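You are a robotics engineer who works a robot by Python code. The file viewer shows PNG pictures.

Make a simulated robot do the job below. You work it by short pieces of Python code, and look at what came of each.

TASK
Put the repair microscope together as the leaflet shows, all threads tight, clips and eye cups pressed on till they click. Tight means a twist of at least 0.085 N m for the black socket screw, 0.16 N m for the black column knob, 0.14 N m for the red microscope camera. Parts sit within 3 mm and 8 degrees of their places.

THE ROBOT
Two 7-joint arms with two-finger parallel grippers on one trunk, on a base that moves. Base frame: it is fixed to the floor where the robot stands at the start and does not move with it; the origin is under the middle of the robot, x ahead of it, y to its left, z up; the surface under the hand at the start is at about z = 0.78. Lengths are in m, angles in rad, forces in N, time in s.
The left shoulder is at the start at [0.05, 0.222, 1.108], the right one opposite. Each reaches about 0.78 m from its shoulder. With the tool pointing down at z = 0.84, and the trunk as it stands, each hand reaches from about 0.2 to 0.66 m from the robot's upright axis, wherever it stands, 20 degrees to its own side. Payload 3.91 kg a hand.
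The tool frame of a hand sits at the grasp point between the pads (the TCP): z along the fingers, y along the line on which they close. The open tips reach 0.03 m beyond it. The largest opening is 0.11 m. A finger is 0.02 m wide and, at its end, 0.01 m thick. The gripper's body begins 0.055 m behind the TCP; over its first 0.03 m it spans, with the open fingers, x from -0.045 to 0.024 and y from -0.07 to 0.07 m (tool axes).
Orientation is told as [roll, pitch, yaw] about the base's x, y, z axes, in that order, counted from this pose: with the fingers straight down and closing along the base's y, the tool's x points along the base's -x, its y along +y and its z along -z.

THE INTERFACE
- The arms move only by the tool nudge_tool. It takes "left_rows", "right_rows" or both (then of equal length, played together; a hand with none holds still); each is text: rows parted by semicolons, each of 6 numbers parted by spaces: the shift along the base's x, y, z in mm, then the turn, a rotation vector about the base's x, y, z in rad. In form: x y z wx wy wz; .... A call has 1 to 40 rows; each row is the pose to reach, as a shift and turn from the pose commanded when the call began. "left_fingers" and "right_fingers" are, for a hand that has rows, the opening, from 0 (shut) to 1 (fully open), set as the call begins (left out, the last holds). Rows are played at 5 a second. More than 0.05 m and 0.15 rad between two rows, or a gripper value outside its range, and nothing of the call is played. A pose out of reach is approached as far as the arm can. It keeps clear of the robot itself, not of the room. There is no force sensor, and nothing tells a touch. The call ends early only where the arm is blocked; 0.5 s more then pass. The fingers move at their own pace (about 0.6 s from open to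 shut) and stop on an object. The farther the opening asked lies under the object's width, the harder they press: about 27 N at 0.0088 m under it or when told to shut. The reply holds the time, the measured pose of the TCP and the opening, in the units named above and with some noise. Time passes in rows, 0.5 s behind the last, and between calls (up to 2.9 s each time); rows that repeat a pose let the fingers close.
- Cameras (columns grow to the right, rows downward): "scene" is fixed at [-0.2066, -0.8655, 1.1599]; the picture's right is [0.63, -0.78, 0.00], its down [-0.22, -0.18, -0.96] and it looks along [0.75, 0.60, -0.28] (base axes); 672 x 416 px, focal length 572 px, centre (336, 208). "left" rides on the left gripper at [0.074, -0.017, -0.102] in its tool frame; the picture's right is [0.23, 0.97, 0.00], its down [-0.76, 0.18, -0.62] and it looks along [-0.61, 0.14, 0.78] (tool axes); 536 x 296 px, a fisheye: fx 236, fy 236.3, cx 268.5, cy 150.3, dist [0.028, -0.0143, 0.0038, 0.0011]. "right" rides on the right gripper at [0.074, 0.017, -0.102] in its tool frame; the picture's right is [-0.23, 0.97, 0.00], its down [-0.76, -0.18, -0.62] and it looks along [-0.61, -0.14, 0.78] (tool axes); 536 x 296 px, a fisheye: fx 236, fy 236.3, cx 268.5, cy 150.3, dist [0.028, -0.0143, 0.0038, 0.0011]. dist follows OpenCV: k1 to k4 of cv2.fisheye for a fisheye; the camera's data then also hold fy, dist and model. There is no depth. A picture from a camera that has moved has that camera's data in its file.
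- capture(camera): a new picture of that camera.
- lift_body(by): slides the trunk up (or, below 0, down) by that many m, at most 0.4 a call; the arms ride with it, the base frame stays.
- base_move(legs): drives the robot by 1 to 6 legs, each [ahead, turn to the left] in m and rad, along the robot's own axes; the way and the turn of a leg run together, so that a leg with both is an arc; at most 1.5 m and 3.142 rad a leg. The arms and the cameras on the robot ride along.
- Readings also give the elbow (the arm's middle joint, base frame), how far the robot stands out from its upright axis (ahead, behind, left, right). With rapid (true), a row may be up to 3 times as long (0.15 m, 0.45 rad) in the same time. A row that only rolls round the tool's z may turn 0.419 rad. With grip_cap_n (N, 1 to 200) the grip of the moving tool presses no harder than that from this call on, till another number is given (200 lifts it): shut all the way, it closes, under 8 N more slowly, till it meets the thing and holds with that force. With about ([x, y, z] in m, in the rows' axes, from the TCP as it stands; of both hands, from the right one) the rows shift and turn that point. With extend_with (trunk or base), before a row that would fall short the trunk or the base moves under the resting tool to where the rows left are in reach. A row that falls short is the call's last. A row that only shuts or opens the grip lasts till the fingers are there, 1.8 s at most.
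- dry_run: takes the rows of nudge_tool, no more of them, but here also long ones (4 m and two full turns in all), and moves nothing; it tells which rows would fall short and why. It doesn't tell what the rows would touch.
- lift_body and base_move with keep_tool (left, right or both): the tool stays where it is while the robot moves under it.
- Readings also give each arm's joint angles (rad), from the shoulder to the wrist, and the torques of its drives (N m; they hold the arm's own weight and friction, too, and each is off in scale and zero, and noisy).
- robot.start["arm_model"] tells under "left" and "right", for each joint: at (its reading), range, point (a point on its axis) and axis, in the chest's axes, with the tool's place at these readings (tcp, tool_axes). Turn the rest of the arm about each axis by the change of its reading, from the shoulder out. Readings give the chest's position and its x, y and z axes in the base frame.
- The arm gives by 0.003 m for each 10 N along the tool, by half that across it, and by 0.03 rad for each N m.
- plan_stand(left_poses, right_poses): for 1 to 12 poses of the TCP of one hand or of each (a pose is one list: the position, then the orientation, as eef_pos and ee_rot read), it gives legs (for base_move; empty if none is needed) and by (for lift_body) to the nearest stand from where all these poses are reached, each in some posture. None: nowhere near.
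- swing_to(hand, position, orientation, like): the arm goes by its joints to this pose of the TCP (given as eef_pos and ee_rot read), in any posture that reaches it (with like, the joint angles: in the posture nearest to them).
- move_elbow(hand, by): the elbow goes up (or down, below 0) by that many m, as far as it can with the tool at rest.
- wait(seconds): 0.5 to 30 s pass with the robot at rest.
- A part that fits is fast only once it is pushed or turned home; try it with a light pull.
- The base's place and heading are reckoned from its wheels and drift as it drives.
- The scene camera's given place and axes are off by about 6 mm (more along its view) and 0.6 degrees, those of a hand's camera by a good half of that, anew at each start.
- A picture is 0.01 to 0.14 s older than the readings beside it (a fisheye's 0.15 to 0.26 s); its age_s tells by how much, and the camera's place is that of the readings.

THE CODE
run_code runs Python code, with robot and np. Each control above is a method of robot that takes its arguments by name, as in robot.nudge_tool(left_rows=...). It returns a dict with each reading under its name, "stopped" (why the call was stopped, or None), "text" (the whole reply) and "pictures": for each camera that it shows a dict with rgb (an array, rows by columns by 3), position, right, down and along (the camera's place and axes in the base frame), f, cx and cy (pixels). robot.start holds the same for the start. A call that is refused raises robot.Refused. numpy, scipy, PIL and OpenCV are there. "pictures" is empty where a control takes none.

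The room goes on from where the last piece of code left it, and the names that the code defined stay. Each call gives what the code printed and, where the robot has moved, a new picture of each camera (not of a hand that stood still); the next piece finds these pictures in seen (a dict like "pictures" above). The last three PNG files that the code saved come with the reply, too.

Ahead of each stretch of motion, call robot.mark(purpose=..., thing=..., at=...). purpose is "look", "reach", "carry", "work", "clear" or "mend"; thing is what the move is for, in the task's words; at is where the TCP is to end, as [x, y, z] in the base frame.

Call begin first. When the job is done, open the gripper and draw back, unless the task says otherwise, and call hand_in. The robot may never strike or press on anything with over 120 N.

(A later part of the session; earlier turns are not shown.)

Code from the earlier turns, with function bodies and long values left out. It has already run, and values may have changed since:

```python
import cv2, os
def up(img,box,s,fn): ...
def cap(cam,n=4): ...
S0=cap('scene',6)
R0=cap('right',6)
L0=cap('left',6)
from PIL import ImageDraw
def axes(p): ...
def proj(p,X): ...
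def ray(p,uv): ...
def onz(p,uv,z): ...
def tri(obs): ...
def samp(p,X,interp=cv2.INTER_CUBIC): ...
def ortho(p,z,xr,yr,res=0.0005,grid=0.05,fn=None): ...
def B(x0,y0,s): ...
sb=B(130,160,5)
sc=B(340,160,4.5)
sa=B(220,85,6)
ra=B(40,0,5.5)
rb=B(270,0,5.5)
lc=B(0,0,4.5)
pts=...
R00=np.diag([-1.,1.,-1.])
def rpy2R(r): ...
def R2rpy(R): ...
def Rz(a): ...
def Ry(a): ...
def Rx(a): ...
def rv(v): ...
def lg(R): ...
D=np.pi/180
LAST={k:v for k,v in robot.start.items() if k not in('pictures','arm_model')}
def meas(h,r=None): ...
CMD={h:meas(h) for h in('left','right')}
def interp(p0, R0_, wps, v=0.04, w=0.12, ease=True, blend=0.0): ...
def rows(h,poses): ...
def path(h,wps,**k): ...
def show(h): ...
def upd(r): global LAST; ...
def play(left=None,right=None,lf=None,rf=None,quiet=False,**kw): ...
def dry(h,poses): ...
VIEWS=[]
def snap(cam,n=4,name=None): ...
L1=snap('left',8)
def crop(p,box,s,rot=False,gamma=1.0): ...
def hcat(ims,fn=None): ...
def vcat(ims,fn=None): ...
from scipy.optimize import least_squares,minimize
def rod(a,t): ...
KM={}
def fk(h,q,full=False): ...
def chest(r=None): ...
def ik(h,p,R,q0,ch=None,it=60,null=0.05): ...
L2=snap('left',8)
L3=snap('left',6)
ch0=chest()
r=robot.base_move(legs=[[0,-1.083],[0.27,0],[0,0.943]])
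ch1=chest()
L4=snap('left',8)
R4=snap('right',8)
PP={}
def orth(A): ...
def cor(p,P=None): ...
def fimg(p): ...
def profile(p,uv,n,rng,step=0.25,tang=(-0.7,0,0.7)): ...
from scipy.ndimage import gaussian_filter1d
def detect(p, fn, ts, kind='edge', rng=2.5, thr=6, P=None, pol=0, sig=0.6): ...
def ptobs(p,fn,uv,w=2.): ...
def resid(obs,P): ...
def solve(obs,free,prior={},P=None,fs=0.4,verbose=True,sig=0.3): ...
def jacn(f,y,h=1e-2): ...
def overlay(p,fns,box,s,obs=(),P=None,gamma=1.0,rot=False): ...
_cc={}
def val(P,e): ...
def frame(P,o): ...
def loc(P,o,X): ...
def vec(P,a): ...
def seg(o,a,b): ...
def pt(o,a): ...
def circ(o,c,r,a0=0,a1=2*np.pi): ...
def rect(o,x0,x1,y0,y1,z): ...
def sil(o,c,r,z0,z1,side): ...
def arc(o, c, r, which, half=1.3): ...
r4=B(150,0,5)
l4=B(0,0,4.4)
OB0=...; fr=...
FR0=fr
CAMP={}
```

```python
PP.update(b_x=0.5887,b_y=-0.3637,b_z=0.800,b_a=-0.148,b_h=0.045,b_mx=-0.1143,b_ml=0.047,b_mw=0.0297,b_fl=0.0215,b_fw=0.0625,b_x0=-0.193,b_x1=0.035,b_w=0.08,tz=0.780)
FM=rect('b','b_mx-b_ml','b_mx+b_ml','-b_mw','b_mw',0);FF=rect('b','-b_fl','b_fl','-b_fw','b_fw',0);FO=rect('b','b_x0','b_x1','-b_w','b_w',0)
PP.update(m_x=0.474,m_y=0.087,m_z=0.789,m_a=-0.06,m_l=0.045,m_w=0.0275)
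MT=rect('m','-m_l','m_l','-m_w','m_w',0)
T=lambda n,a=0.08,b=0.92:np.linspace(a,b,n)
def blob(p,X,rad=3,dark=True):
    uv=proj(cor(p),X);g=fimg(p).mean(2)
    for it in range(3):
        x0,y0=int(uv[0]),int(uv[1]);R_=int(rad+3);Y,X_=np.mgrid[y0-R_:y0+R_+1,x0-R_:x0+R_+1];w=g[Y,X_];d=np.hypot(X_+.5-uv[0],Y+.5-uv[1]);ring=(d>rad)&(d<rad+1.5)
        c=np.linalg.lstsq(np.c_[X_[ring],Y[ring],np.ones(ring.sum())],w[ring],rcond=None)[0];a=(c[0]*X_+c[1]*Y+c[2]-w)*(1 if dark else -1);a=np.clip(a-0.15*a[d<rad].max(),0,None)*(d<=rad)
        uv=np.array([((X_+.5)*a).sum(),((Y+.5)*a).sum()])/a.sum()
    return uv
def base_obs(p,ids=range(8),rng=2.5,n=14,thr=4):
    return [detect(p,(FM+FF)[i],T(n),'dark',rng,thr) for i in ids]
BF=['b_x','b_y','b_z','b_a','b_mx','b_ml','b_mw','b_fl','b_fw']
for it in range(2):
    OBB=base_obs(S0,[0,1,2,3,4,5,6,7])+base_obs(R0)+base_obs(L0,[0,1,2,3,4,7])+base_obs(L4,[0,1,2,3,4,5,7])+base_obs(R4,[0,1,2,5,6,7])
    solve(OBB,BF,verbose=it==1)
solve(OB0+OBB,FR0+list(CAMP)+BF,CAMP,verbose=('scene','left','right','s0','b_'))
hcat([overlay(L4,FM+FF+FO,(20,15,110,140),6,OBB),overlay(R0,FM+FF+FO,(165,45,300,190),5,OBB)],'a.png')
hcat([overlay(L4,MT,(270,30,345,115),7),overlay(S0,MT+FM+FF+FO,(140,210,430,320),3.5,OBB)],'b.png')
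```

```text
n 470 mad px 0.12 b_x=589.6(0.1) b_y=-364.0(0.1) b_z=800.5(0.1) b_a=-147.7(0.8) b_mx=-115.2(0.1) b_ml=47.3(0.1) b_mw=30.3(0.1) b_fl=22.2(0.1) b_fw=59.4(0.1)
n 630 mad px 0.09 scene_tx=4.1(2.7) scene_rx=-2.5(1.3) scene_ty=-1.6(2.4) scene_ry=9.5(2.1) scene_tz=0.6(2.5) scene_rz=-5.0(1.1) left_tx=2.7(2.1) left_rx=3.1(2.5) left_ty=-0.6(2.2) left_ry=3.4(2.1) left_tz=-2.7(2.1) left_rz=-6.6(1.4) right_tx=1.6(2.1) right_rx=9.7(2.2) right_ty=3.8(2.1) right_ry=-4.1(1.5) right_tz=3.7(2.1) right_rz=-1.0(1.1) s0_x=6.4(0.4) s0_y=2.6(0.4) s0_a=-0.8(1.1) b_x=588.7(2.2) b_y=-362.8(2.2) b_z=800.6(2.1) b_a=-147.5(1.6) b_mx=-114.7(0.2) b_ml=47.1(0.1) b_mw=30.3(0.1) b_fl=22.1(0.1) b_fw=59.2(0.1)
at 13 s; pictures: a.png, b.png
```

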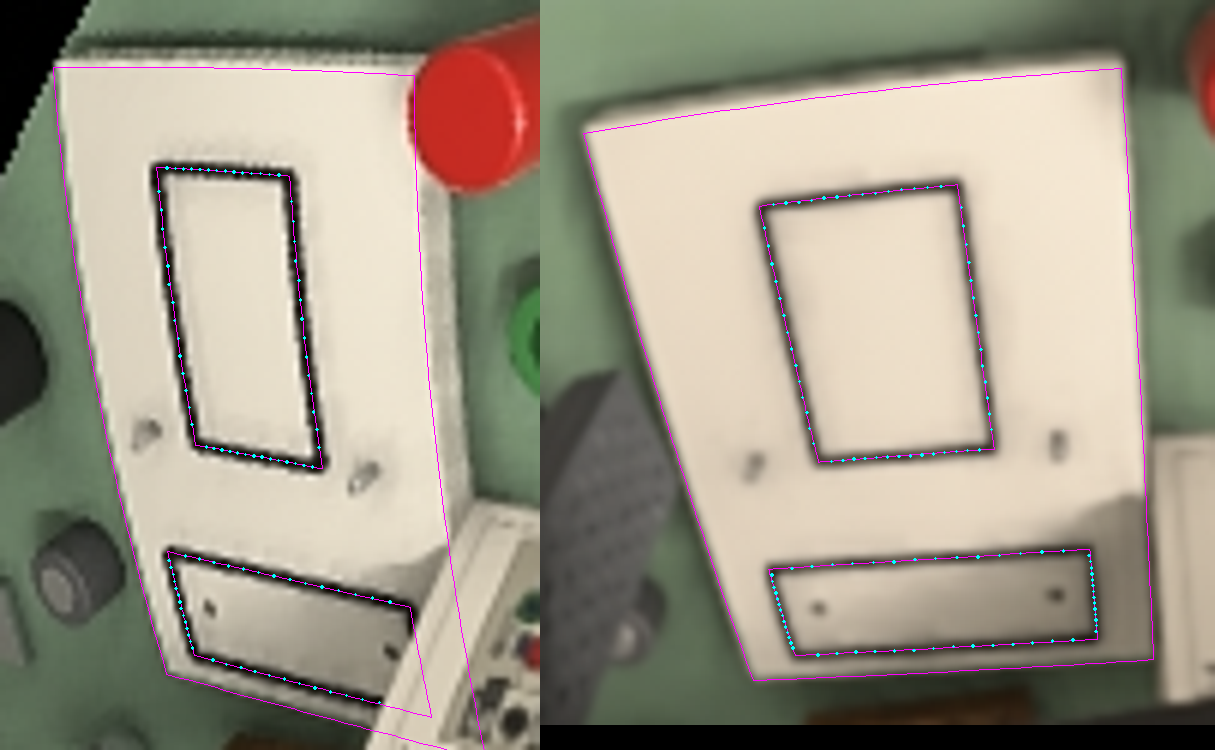

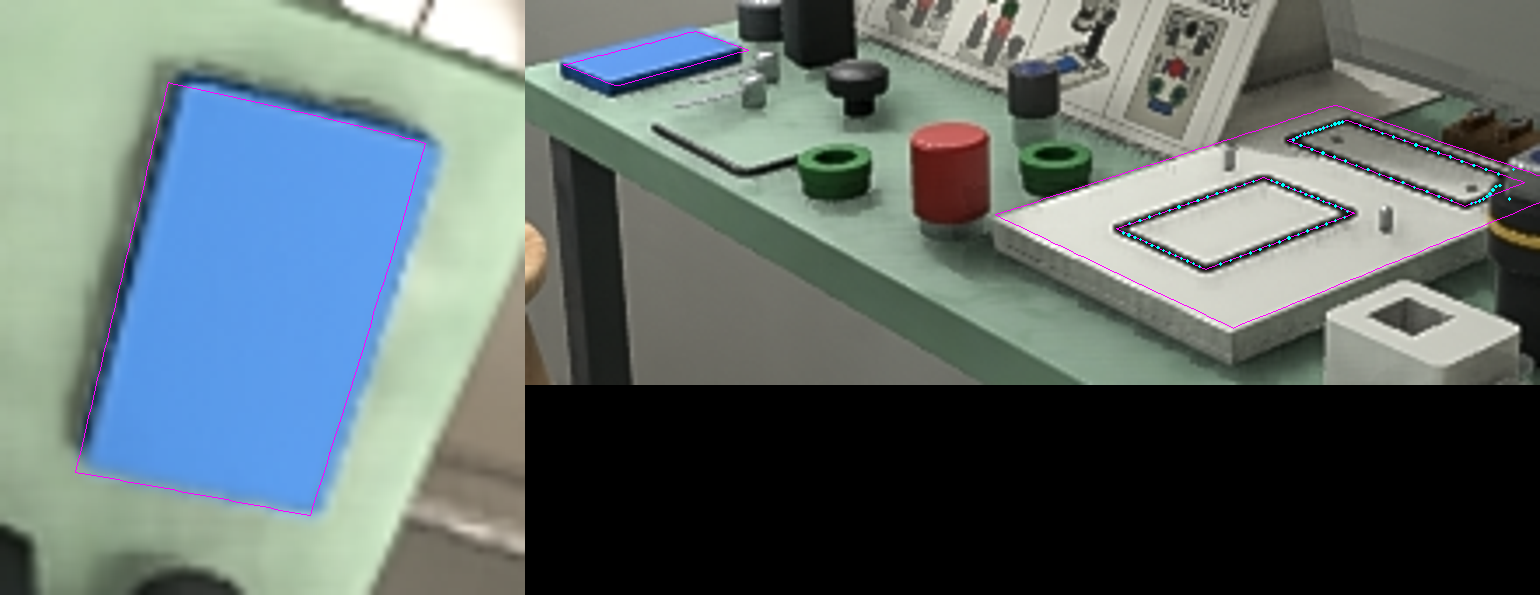

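```python
# given mount of the hand cameras, from the readings so far
def mount_nom(h):
    s=1 if h=='left' else -1
    return np.array([0.0735,-0.0172*s,-0.1022])
MA={'left':np.diag([-1,1,-1.])@orth(axes(L0)).T,'right':np.diag([-1,1,-1.])@orth(axes(R0)).T}
print(MA)
# ideal: camera swung by an angle about tool z, tilted toward the fingers
def idealA(s,ph=np.arctan2(0.2277,0.9737),tl=np.arctan2(0.6228,0.7824)):
    r=np.array([s*np.sin(ph),np.cos(ph),0]);e=np.array([-np.cos(ph),s*np.sin(ph),0]);al=e*np.sin(tl)+np.array([0,0,1])*np.cos(tl);return np.stack([r,np.cross(al,r),al],1)
MA={'left':idealA(1),'right':idealA(-1)};print(MA)
MT_={'left':mount_nom('left'),'right':mount_nom('right')}
def toolpose(p):
    h=p['cam'];R=orth(axes(p)).T@MA[h].T;return p['position']-R@MT_[h],R
def toolframe(p):
    t,R=toolpose(p)
    def f(P):
        if p.get('stand')==0:
            Q=Rz(P['s0_a']);o=np.array([0.5,-0.3,0]);return Q@(t-o)+o+[P['s0_x'],P['s0_y'],0],Q@R
        return t,R
    return f
def fingerwire(p,op):
    o=toolframe(p);F=[]
    for s in(1,-1):
        y=s*op/2;y2=s*(op/2+0.01)
        F+=[seg(o,(0.01,y,0.03),(0.01,y,-0.03)),seg(o,(-0.01,y,0.03),(-0.01,y,-0.03)),seg(o,(0.01,y,0.03),(-0.01,y,0.03)),seg(o,(0.01,y,0.03),(0.01,y2,0.03)),seg(o,(0.01,y2,0.03),(0.01,y2,0.0))]
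    return F
hcat([overlay(L2,fingerwire(L2,0.0988),(120,80,200,180),6,gamma=0.5),overlay(L1,fingerwire(L1,0.0),(225,90,305,190),6,gamma=0.5),overlay(L2,fingerwire(L2,0.0988),(320,110,400,210),6,gamma=0.5)],'a.png')
hcat([overlay(R4,fingerwire(R4,0.11),(120,110,200,210),6,gamma=0.5),overlay(R4,fingerwire(R4,0.11),(345,70,425,170),6,gamma=0.5)],'b.png')
```

```text
{'left': array([[ 0.2275, -0.7619, -0.6064],
       [ 0.9738,  0.178 ,  0.1417],
       [-0.0001, -0.6228,  0.7824]]), 'right': array([[-0.2279, -0.7617, -0.6066],
       [ 0.9737, -0.1787, -0.1413],
       [-0.0008, -0.6228,  0.7824]])}
{'left': array([[ 0.2277, -0.7618, -0.6064],
       [ 0.9737,  0.1782,  0.1418],
       [ 0.    , -0.6228,  0.7824]]), 'right': array([[-0.2277, -0.7618, -0.6064],
       [ 0.9737, -0.1782, -0.1418],
       [ 0.    , -0.6228,  0.7824]])}
at 13 s; pictures: a.png, b.png
```

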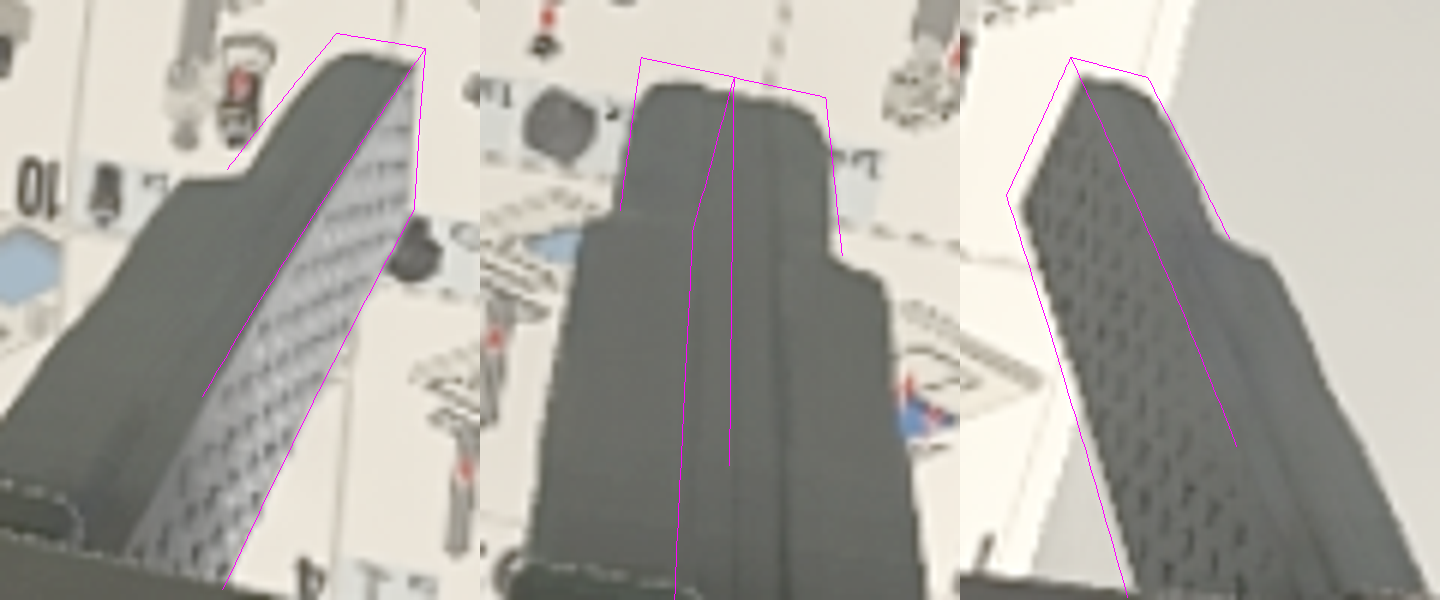

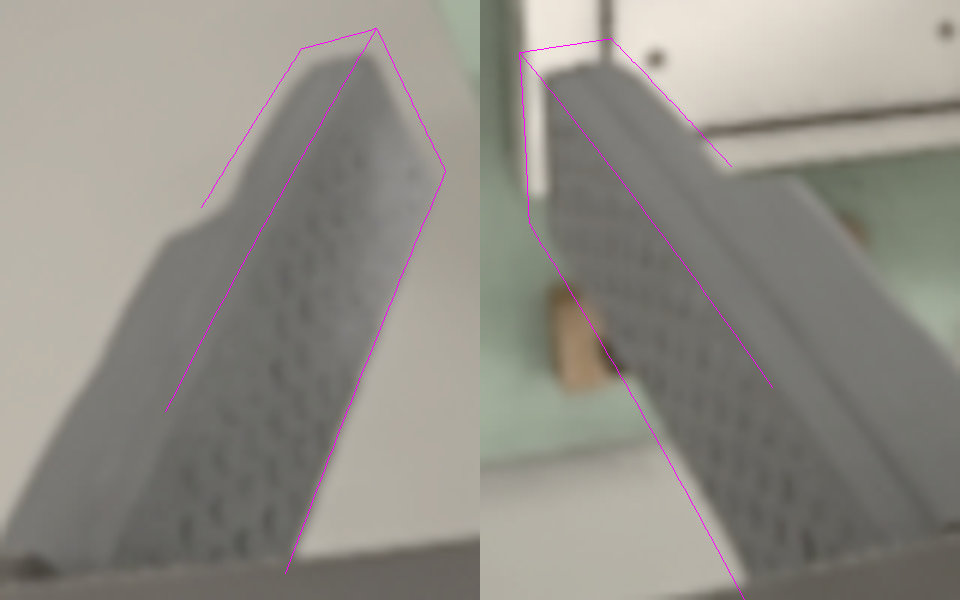

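```python
PP.update(ftip=0.028,fw=0.0098,fgap=0.0)
def fing_edges(p,op,sides=(1,-1),near=()):
    o=toolframe(p);F=[]
    for s in sides:
        y='%f*(%f+fgap)'%(s,op/2)
        F+=[seg(o,('-fw',y,'ftip-0.003'),('-fw',y,-0.02)),seg(o,('fw*.8',y,'ftip'),('-fw*.8',y,'ftip')),seg(o,('fw',y+'+%f'%(s*0.001),'ftip'),('fw',y+'+%f'%(s*0.005),'ftip'))]
        if s in near:F.append(seg(o,('fw',y,'ftip-0.003'),('fw',y,-0.02)))
    return F
def fing_obs(rng):
    O=[]
    for p,op,sides,near in((L2,0.0988,(1,-1),(-1,)),(L4,0.0988,(1,),()),(L3,0.0988,(1,),()),(L0,0.11,(1,-1),(-1,)),(R4,0.11,(1,-1),()),(R0,0.11,(1,-1),())):
        O+=[detect(p,f,T(8),'edge',rng,5) for f in fing_edges(p,op,sides,near)]
    o=toolframe(L1);O.append(detect(L1,seg(o,('fw',-0.005,'ftip'),('fw',0.005,'ftip')),T(8),'edge',rng,5))
    for q in O:q['w']=0.6
    return O
FP=dict(ftip=(0.029,0.002),fw=(0.01,0.0003),fgap=(0,0.0005))
for it,rng in enumerate((4,2,1.5)):
    OBF=fing_obs(rng)
    solve(OB0+OBB+OBF,FR0+list(CAMP)+BF+list(FP),{**CAMP,**FP},fs=(1,0.5,0.4)[it],verbose=('scene','left','right','s0','b_','f') if it==2 else False)
hcat([overlay(L2,fing_edges(L2,0.0988,near=(1,-1)),(130,80,200,170),5,OBF,gamma=0.5),overlay(L2,fing_edges(L2,0.0988,near=(1,-1)),(320,110,390,200),5,OBF,gamma=0.5),overlay(R4,fing_edges(R4,0.11,near=(1,-1)),(130,110,200,200),5,OBF,gamma=0.5),overlay(R4,fing_edges(R4,0.11,near=(1,-1)),(345,70,415,160),5,OBF,gamma=0.5)],'a.png')
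for rng in (4,2):
    OM=[detect(p,f,T(12),'edge',rng,5) for p in(L4,L0,R0,S0) for f in MT]
    solve(OM,['m_x','m_y','m_z','m_a','m_l','m_w'])
hcat([overlay(L4,MT,(270,30,345,115),6,OM),overlay(S0,MT,(140,210,220,250),10,OM)],'b.png')
```

```text
n 883 mad px 0.11 scene_tx=4.2(1.7) scene_rx=-2.7(1.3) scene_ty=-0.7(1.9) scene_ry=9.3(1.8) scene_tz=0.6(1.4) scene_rz=-5.2(1.1) left_tx=2.1(0.1) left_rx=3.7(1.4) left_ty=-0.8(0.9) left_ry=4.7(0.7) left_tz=-3.1(1.3) left_rz=-5.2(0.5) right_tx=0.8(0.2) right_rx=10.0(1.8) right_ty=2.9(0.9) right_ry=-3.5(1.2) right_tz=4.3(1.3) right_rz=-0.6(0.6) s0_x=6.6(0.2) s0_y=2.5(0.1) s0_a=-0.8(1.0) b_x=588.0(0.6) b_y=-363.2(0.4) b_z=799.7(1.5) b_a=-147.3(1.2) b_mx=-114.6(0.2) b_ml=47.1(0.1) b_mw=30.2(0.1) b_fl=22.1(0.1) b_fw=59.1(0.1) ftip=28.1(1.5) fw=9.7(0.1) fgap=0.6(0.3)
n 184 mad px 0.28 m_x=472.8(0.1) m_y=89.3(0.1) m_z=790.0(0.2) m_a=-78.2(2.9) m_l=44.9(0.1) m_w=27.9(0.1)
n 190 mad px 0.24 m_x=472.8(0.1) m_y=89.4(0.1) m_z=789.8(0.1) m_a=-76.7(2.8) m_l=45.0(0.1) m_w=28.0(0.1)
at 13 s; pictures: a.png, b.png
```

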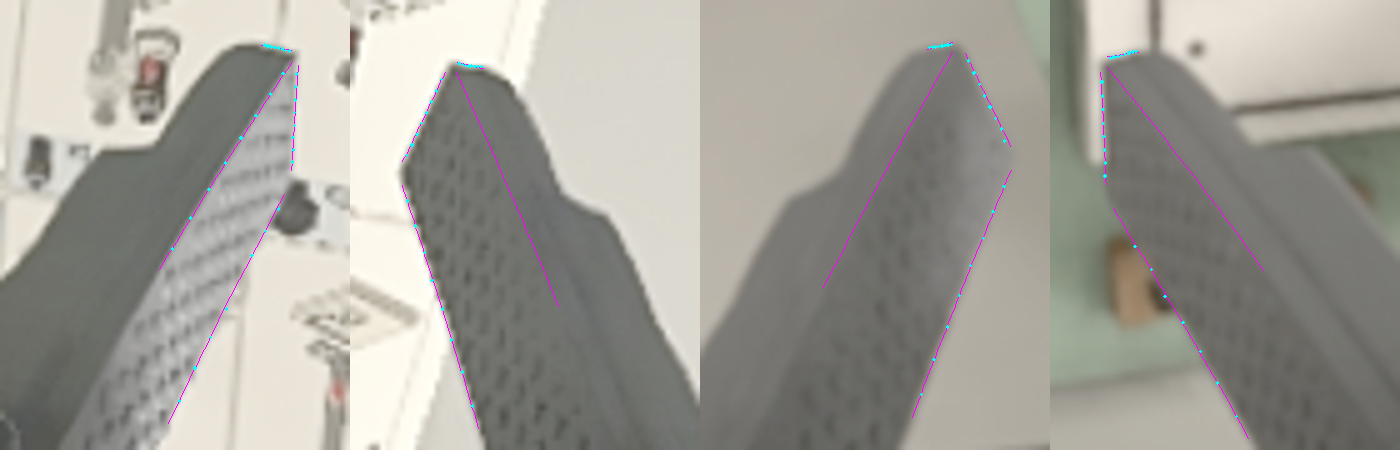

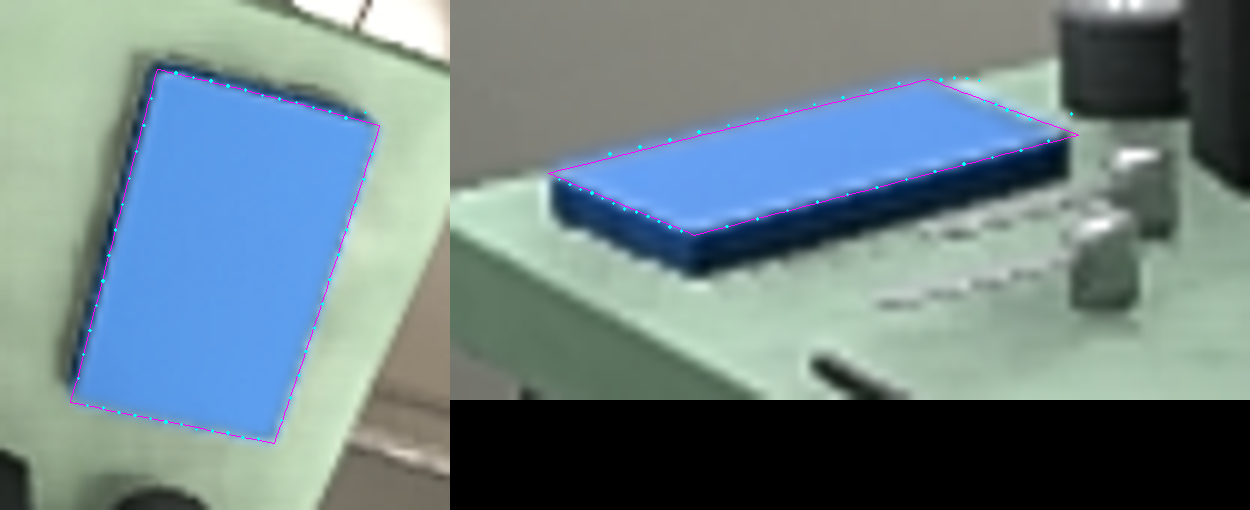

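```python
S2=snap('scene',6);S2['name']='S2'
def boxw(o,x0,x1,y0,y1,z0,z1):
    return rect(o,x0,x1,y0,y1,z0)+rect(o,x0,x1,y0,y1,z1)+[seg(o,(x,y,z0),(x,y,z1)) for x in(x0,x1) for y in(y0,y1)]
def gw(o):
    return boxw(o,-0.045,0.024,-0.07,0.07,-0.085,-0.055)+boxw(o,-0.01,0.01,-0.065,-0.055,-0.055,0.028)+boxw(o,-0.01,0.01,0.055,0.065,-0.055,0.028)+[pt(o,(0.074,0.017,-0.102))(PP,np.zeros(1)),circ(o,(0,0,-0.135),0.04)]
hcat([overlay(S0,gw(toolframe(R0)),(185,0,325,170),5.5,gamma=0.6),overlay(S2,gw(toolframe(R4)),(400,0,540,190),5,gamma=0.6)],'a.png')
```

```text
at 13 s; pictures: a.png
```

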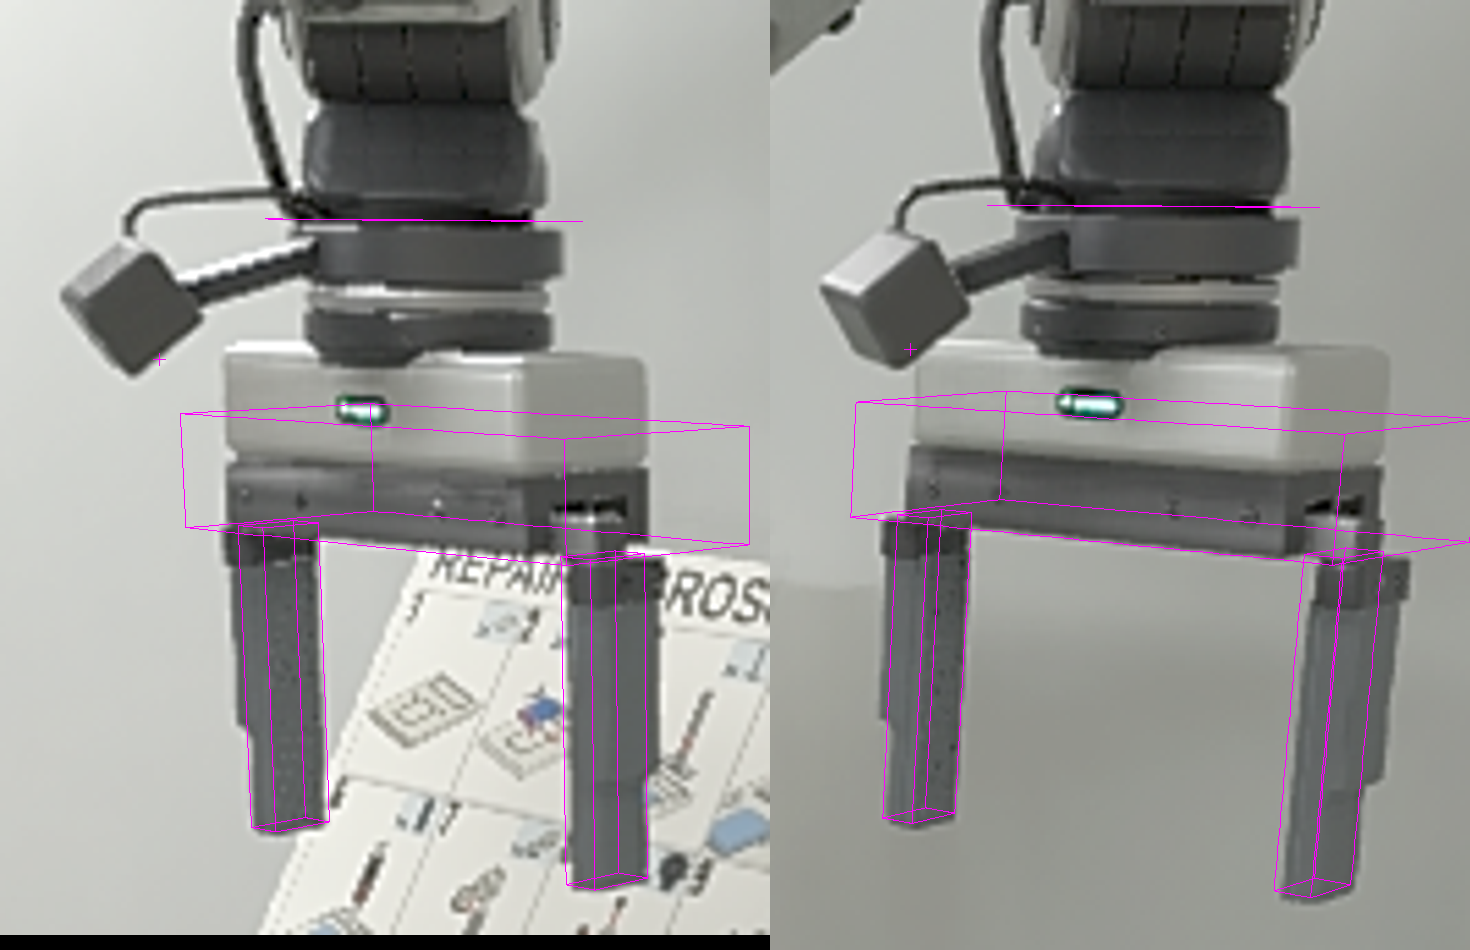

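```python
def T2(o): return np.round(tri([(cor(p),uv) for p,uv in o])[0],4)
def Z(p,uv,z): return np.round(onz(cor(p),np.array(uv,float),z),4)
print('col top',T2([(S0,sc(965,80)),(S0,sc(965,80.1))]) if 0 else '', 'foot holes',Z(R4,r4(351,629),0.788),Z(R4,r4(611,587),0.788))
print('foot corners',[Z(R4,r4(*a),0.788) for a in((305,582),(638,528),(658,632),(338,680))])
print('tubes',T2([(S0,sc(617,557)),(R4,r4(485,286)),(R0,ra(430,850))]),T2([(S0,sc(778,632)),(R4,r4(240,305)),(R0,ra(285,840))]))
print('port',T2([(S0,sc(790,590)),(R4,r4(385,438))]))
print('fk2',T2([(S0,sc(520,515)),(R4,r4(857,452)),(L4,l4(130,492))]))
print('arm hole',T2([(S0,sc(237,632)),(R0,ra(453,525))]),'ring',T2([(S0,sc(563,826)),(R0,ra(222,562))]))
print('arm corners',[T2([(S0,sc(*a)),(R0,ra(*b))]) for a,b in(((130,628),(492,430)),((270,695),(337,462)),((382,650),(392,617)),((232,585),(540,595)))])
print('pin tip',T2([(S0,sc(200,780)),(R0,ra(390,385))]))
print('clips',T2([(S0,sb(377,360)),(L4,l4(1064,290)),(R0,rb(901,403))]),T2([(S0,sb(394,330)),(L4,l4(1138,388)),(R0,rb(957,489))]),Z(L4,l4(1097,147),0.782),Z(L4,l4(1166,251),0.782))
print('knob',T2([(S0,sb(526,352)),(L4,l4(898,367)),(R0,rb(757,517))]))
print('key',Z(L4,l4(1104,98),0.7825),Z(L4,l4(828,45),0.7825),Z(L4,l4(811,140),0.7825))
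print('leaflet',Z(L4,l4(1358,632),0.781),Z(L4,l4(436,434),0.781),T2([(S0,sa(1042,157)),(L0,lc(265,897)),(R4,np.array([512.,221]))]))
print('holder',[T2([(S0,B(398,232,12)(*a)),(L0,B(62,100,15)(b[0]-768,b[1]))]) for a,b in(((595,215),(895,228)),((440,175),(1000,252)),((305,155),(1106,268)))])
print('pins',T2([(S0,sb(1056,460)),(R0,ra(1258,748)),(R4,r4(1405,172))]),T2([(S0,sb(1280,548)),(R0,ra(918,770)),(R4,r4(1100,184))]))
crop(R0,(50,50,190,200),8,True).save('a.png')
```

```text
col top  foot holes [ 0.5868 -0.6701  0.788 ] [ 0.6015 -0.5812  0.788 ]
foot corners [array([ 0.5644, -0.6766,  0.788 ]), array([ 0.5837, -0.5659,  0.788 ]), array([ 0.6234, -0.572 ,  0.788 ]), array([ 0.6042, -0.684 ,  0.788 ])]
tubes [ 0.4814 -0.5713  0.8401] [ 0.4615 -0.6305  0.8416]
port [ 0.5121 -0.6148  0.8332]
fk2 [ 0.5714 -0.4943  0.8043]
arm hole [ 0.3855 -0.4977  0.8302] ring [ 0.3695 -0.611   0.8139]
arm corners [array([ 0.3659, -0.4717,  0.8301]), array([ 0.3555, -0.5271,  0.8303]), array([ 0.4042, -0.5362,  0.8297]), array([ 0.4125, -0.4794,  0.8313])]
pin tip [ 0.3432 -0.5147  0.8061]
clips [ 0.4695 -0.007   0.7972] [0.502 0.021 0.796] [ 0.4239 -0.0014  0.782 ] [0.4569 0.0247 0.782 ]
knob [ 0.4988 -0.0611  0.8038]
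key [ 0.4074 -0.0008  0.7825] [ 0.3945 -0.091   0.7825] [ 0.4268 -0.0965  0.7825]
leaflet [0.6053 0.1225 0.781 ] [ 0.5465 -0.2781  0.781 ] [ 0.6875 -0.2943  1.0366]
holder [array([ 0.6688, -0.4301,  0.8032]), array([ 0.6694, -0.4038,  0.8033]), array([ 0.6702, -0.3803,  0.8009])]
pins [ 0.5255 -0.3026  0.8093] [ 0.5101 -0.4055  0.8091]
at 13 s; pictures: a.png
```

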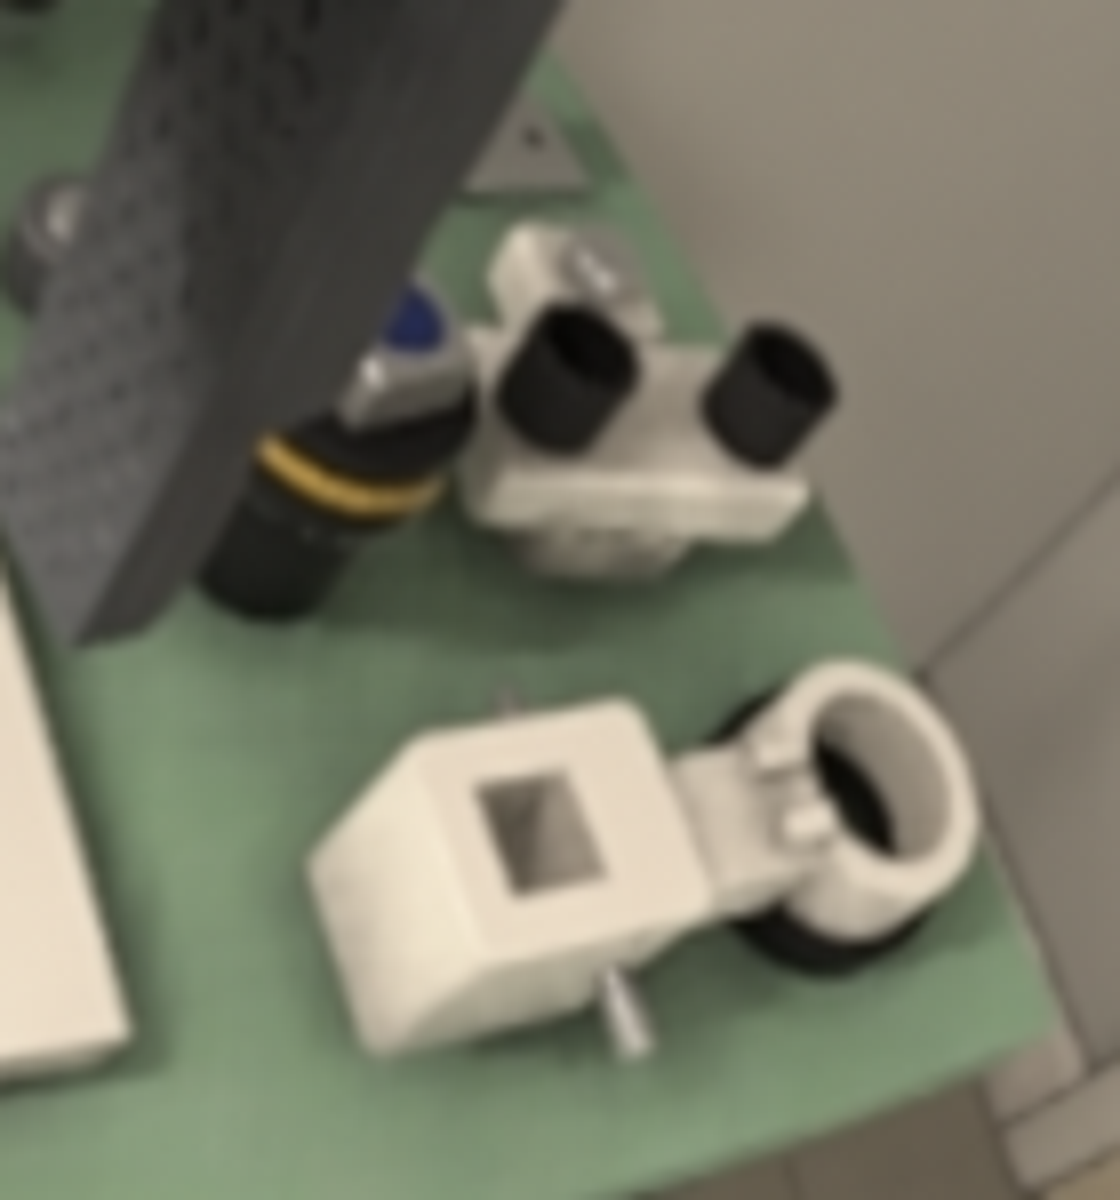

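```python
def Bx(c,h,a=0,R=None): return ('b',np.array(c,float),np.array(h,float),Rz(a) if R is None else R)
def Cy(x,y,r,z0,z1): return ('c',np.array([x,y,(z0+z1)/2]),r,(z1-z0)/2)
def bl(x,y,z=0): return loc(PP,'b',np.array([x,y,z],float))
ba=PP['b_a']
a_=np.array([0.5465,-0.2781,0.781]);b_=np.array([0.6053,0.1225,0.781]);c_=np.array([0.6875,-0.2943,1.0366])
ey=(b_-a_)/np.linalg.norm(b_-a_);ez=(c_-a_)-ey*((c_-a_)@ey);hl=np.linalg.norm(ez);ez/=hl;ex=np.cross(ey,ez)
WORLD={'table':[Bx((0.548,-0.288,0.76),(0.19,0.415,0.02),ba)],'wall':[Bx(bl(0.145+0.06,0,0.3),(0.05,1,1),ba)],
'base':[Bx(bl(-0.08,0,-0.01),(0.115,0.08,0.01),ba)],
'leaflet':[Bx((a_+b_)/2+ez*hl/2+ex*0.002,(0.003,0.205,hl/2),R=np.stack([ex,ey,ez],1))],
'mat':[Bx((0.4728,0.0894,0.785),(0.045,0.028,0.005),-0.077)],
'sleeve':[Bx((0.550,0.030,0.835),(0.018,0.018,0.055),0.3)],
'fk1':[Cy(0.559,0.089,0.017,0.78,0.806)],'fk2':[Cy(0.5714,-0.4943,0.017,0.78,0.806)],
'clip1':[Cy(0.4695,-0.007,0.006,0.78,0.797),Bx((0.447,-0.004,0.781),(0.023,0.004,0.002),-0.12)],'clip2':[Cy(0.502,0.021,0.006,0.78,0.797),Bx((0.48,0.023,0.781),(0.023,0.004,0.002),-0.08)],
'knob':[Cy(0.4988,-0.0611,0.018,0.78,0.81)],'key':[Bx((0.401,-0.046,0.7825),(0.0025,0.046,0.0025),-0.143),Bx((0.411,-0.094,0.7825),(0.017,0.0025,0.0025),-0.143)],
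'cup1':[Cy(0.416,-0.137,0.018,0.78,0.798)],'cup2':[Cy(0.489,-0.22,0.018,0.78,0.798)],'red':[Cy(0.418,-0.2185,0.018,0.78,0.829)],
'eye1':[Cy(0.524,-0.173,0.013,0.78,0.826)],'eye2':[Cy(0.667,-0.5217,0.013,0.78,0.826)],
'zoom':[Cy(0.485,-0.504,0.028,0.78,0.868)],
'head':[Bx((0.4715,-0.601,0.812),(0.022,0.05,0.01),-0.32),Bx((0.49,-0.607,0.80),(0.04,0.02,0.02),-0.32),Cy(0.4814,-0.5713,0.015,0.82,0.841),Cy(0.4615,-0.6305,0.015,0.82,0.841),Cy(0.512,-0.615,0.02,0.80,0.834)],
'arm':[Bx((0.3845,-0.503,0.805),(0.025,0.03,0.025),-0.14),Bx((0.377,-0.555,0.803),(0.015,0.03,0.014),-0.14),Cy(0.3695,-0.611,0.034,0.78,0.815)],
'column':[Bx((0.594,-0.6257,0.784),(0.02,0.057,0.004),-0.164),Bx((0.594,-0.6257,0.87),(0.011,0.011,0.09),-0.164),Cy(0.594,-0.6257,0.004,0.96,0.975)],
'holder':[Bx((0.67,-0.392,0.786),(0.02,0.052,0.006),-0.02)]}
def sdf(s,X):
    if s[0]=='b':d=np.abs((X-s[1])@s[3])-s[2]
    else:e=X-s[1];d=np.stack([np.hypot(e[:,0],e[:,1])-s[2],np.abs(e[:,2])-s[3]],1)
    return np.linalg.norm(np.maximum(d,0),axis=1)+np.minimum(d.max(1),0)
def boxpts(x0,x1,y0,y1,z0,z1,st=0.005):
    g=[np.linspace(a,b,max(2,int(np.ceil((b-a)/st))+1)) for a,b in((x0,x1),(y0,y1),(z0,z1))];G=np.stack(np.meshgrid(*g,indexing='ij'),-1);m=np.ones(G.shape[:3],bool);m[1:-1,1:-1,1:-1]=False;return G[m]
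def cylpts(r,z0,z1,c=(0,0),st=0.008):
    a=np.linspace(0,2*np.pi,max(8,int(2*np.pi*r/st)),endpoint=False);return np.array([(c[0]+r*np.cos(t),c[1]+r*np.sin(t),z) for t in a for z in np.linspace(z0,z1,max(2,int((z1-z0)/st)+1))])
def grip_pts(h,op):
    f=np.vstack([boxpts(-.01,.01,op/2,op/2+.01,0.002,0.029,0.004),boxpts(-.01,.01,op/2,op/2+.015,-.045,0.002),boxpts(-.012,.012,op/2,op/2+.016,-.055,-.045)])
    cy=-0.019 if h=='left' else 0.019
    return {'finger':np.vstack([f,f*[1,-1,1]]),'body':boxpts(-.045,.024,-.062,.062,-.103,-.055),'wrist':np.vstack([cylpts(0.035,-.16,-.103),cylpts(0.05,-.24,-.16)]),'cam':boxpts(0.064,0.102,cy-.016,cy+.016,-.132,-.095,0.008)}
def clear(h,poses,op,skip=(),held=None,lim=0.015,other=True,arm=True,q0=None):
    G=grip_pts(h,op)
    if held is not None:G['held']=held
    W=dict(WORLD);oh='left' if h=='right' else 'right'
    if other:
        po,Ro=CMD[oh] if other is True else other
        W['otherhand']=[Bx(po+Ro@[-0.01,0,-0.08],(0.035,0.07,0.025),R=Ro),Bx(po+Ro@[0,0,-0.013],(0.01,LAST[oh+'_opening']/2+0.015,0.042),R=Ro),Bx(po+Ro@[0.083,0,-0.113],(0.02,0.036,0.02),R=Ro),Bx(po+Ro@[0,0,-0.17],(0.045,0.045,0.07),R=Ro)]
    best={};q=np.array(LAST[h+'_joint angles'] if q0 is None else q0);cp,cR=chest();wq=0;mm=9
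    for i,(p,R) in enumerate(poses):
        GG={k:v@R.T+p for k,v in G.items()}
        if arm:
            q,e=ik(h,p,R,q,it=25,null=0.02);wq=max(wq,e);Pn=fk(h,q,True)[3]@cR.T+cp;mm=min(mm,np.min(np.minimum(q-KM[h]['lo'],KM[h]['hi']-q)))
            GG['forearm']=Pn[3]+(Pn[5]-Pn[3])*np.linspace(0,1,12)[:,None]
        for k,X in GG.items():
            for n,ss in W.items():
                if n in skip or (k,n) in skip:continue
                d=min(sdf(s,X).min() for s in ss)-(0.06 if k=='forearm' else 0)
                if d<lim and d<best.get((k,n),(9,))[0]:best[(k,n)]=(d,i)
    print(h,len(poses),'rows; near:',', '.join('%s-%s %.1f@%d'%(*k,v[0]*1000,v[1]) for k,v in sorted(best.items(),key=lambda a:a[1][0])),('| ik err %.4f margin %.2f q_end %s'%(wq,mm,np.round(q,2))) if arm else '')
    return q
def Rd(yaw,pitch=0,roll=0): return Rz(yaw)@Ry(pitch)@Rx(roll)@R00
gm=loc(PP,'m',np.array([-0.006,0,0]));Rm=Rd(PP['m_a'])
pl=path('left',[((gm[0]-0.004,gm[1],0.90),Rm),((gm[0],gm[1],0.812),Rm)],blend=0.03)
clear('left',pl,0.076)
```

```text
left 7 rows; near: finger-table 3.0@6, finger-mat 10.0@6, finger-clip2 13.6@6 | ik err 0.0000 margin 0.12 q_end [ 1.24  1.55 -1.65  2.21 -1.83  1.25 -2.4 ]
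at 13 s; pictures: none, as the robot has not moved
```

```python
NV=[0]
def snap(cam,n=4):
    p=cap(cam,n);p.pop('all');p['cam']=cam;p['st']=dict(LAST);NV[0]+=1;p['name']='v%d'%NV[0];p['stand']=1 if cam!='scene' else None
    if cam!='scene':
        p['cmd']=CMD[cam];t,R=toolpose(p);ERR[cam]=(t-CMD[cam][0],lg(R@CMD[cam][1].T));EX[cam]=(t,R)
        MLOG.append((cam,R.T@(meas(cam)[0]-t),lg(R.T@meas(cam)[1])))
        print(p['name'],cam,'exact',t,'rpy',np.round(R2rpy(R)/D,2),'err mm',np.round(ERR[cam][0]*1000,2),'deg',np.round(ERR[cam][1]/D,2),'open',LAST[cam+'_opening'])
    VIEWS.append(p);return p
ERR={};EX={};MLOG=[]
robot.mark(purpose='reach',thing='blue mat',at=[float(gm[0]),float(gm[1]),0.812])
r=play(left=path('left',[((gm[0]-0.004,gm[1]-0.005,0.92),Rm),((gm[0],gm[1],0.86),Rm)],blend=0.03),lf=0.70)
L5=snap('left',6)
OM2=[detect(L5,f,T(14),'edge',3,5) for f in MT]
solve(OM+OM2,['m_x','m_y','m_z','m_a','m_l','m_w'])
overlay(L5,MT,(0,0,536,296),2.8,OM2).save('a.png')
```

```text
left pos [0.4675 0.0894 0.8612] rpy(deg) [ 0.2  0.1 -4.4] open 0.0769 err mm [ 0.7 -0.5  1.2] deg [0.23 0.04 0.04] q [ 1.65  1.59 -1.87  2.27 -1.72  1.4  -2.42]
v1 left exact [0.4693 0.0892 0.8609] rpy [ 0.31 -0.14 -4.33] err mm [ 2.45 -0.65  0.88] deg [ 0.3  -0.17  0.07] open 0.0769
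n 233 mad px 0.30 m_x=472.9(0.1) m_y=90.2(0.1) m_z=789.4(0.1) m_a=-75.0(2.1) m_l=44.9(0.1) m_w=28.6(0.1)
at 15 s; pictures: scene, left, a.png
```

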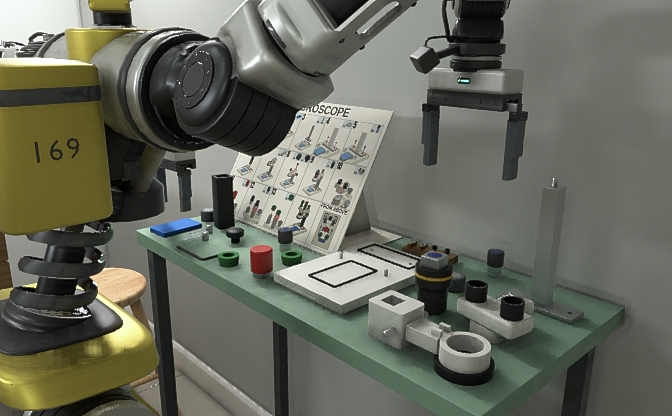

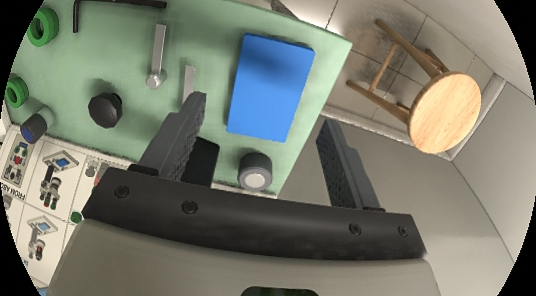

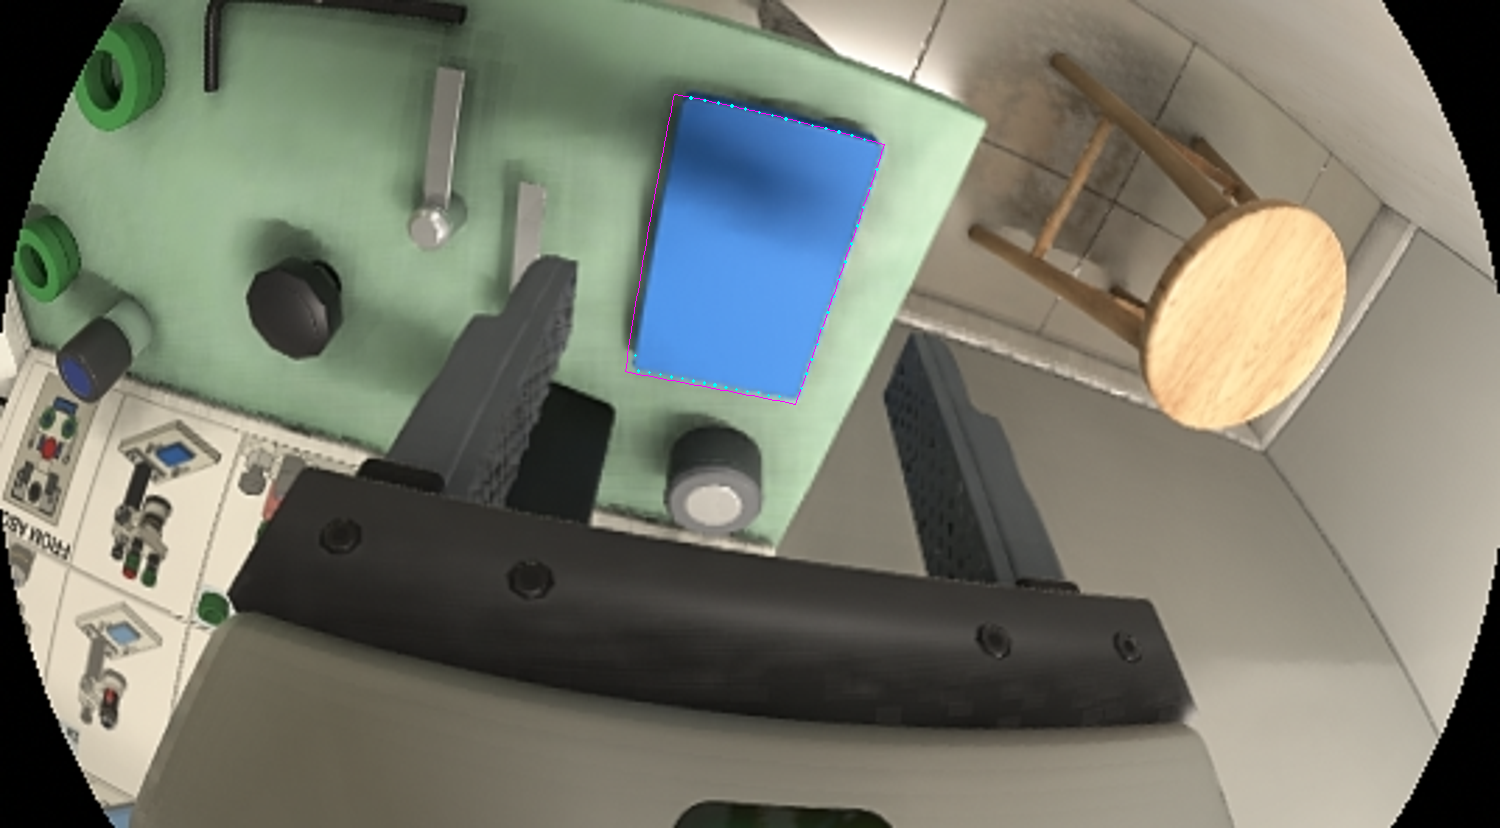

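```python
L5b=snap('left',6)
print(np.abs(L5b['rgb'].astype(float)-L5['rgb']).mean(), cv2.phaseCorrelate(L5['rgb'][:130,120:330].mean(2),L5b['rgb'][:130,120:330].mean(2)))
def addview(p,st=0.001,sr=0.003):
    n=p['name'];pr={}
    for k in'xyz':PP.setdefault(n+'_t'+k,0.);PP.setdefault(n+'_r'+k,0.);pr[n+'_t'+k]=(0,st);pr[n+'_r'+k]=(0,sr)
    return pr
Q=dict(PP)
for rng in (5,2):
    O=[detect(L5b,f,T(14),'edge',rng,5,P=Q,pol=0) for f in MT];solve(O,['m_x','m_y','m_a','m_l','m_w'],P=Q,fs=2)
hcat([overlay(L5b,MT,(215,22,330,155),6,O,P=Q),crop(L5b,(60,0,200,135),6)],'a.png')
```

```text
v2 left exact [0.4693 0.0892 0.8609] rpy [ 0.31 -0.14 -4.33] err mm [ 2.45 -0.65  0.88] deg [ 0.3  -0.17  0.07] open 0.0769
1.3391719611402446 ((-0.006573304117779344, 0.49308465146057756), 0.9991265942089169)
n 55 mad px 0.16 m_x=472.2(0.1) m_y=91.6(0.0) m_a=-75.2(1.8) m_l=44.3(0.1) m_w=27.3(0.0)
n 55 mad px 0.13 m_x=472.3(0.1) m_y=91.6(0.0) m_a=-76.2(1.8) m_l=44.2(0.1) m_w=27.3(0.0)
at 15 s; pictures: a.png
```

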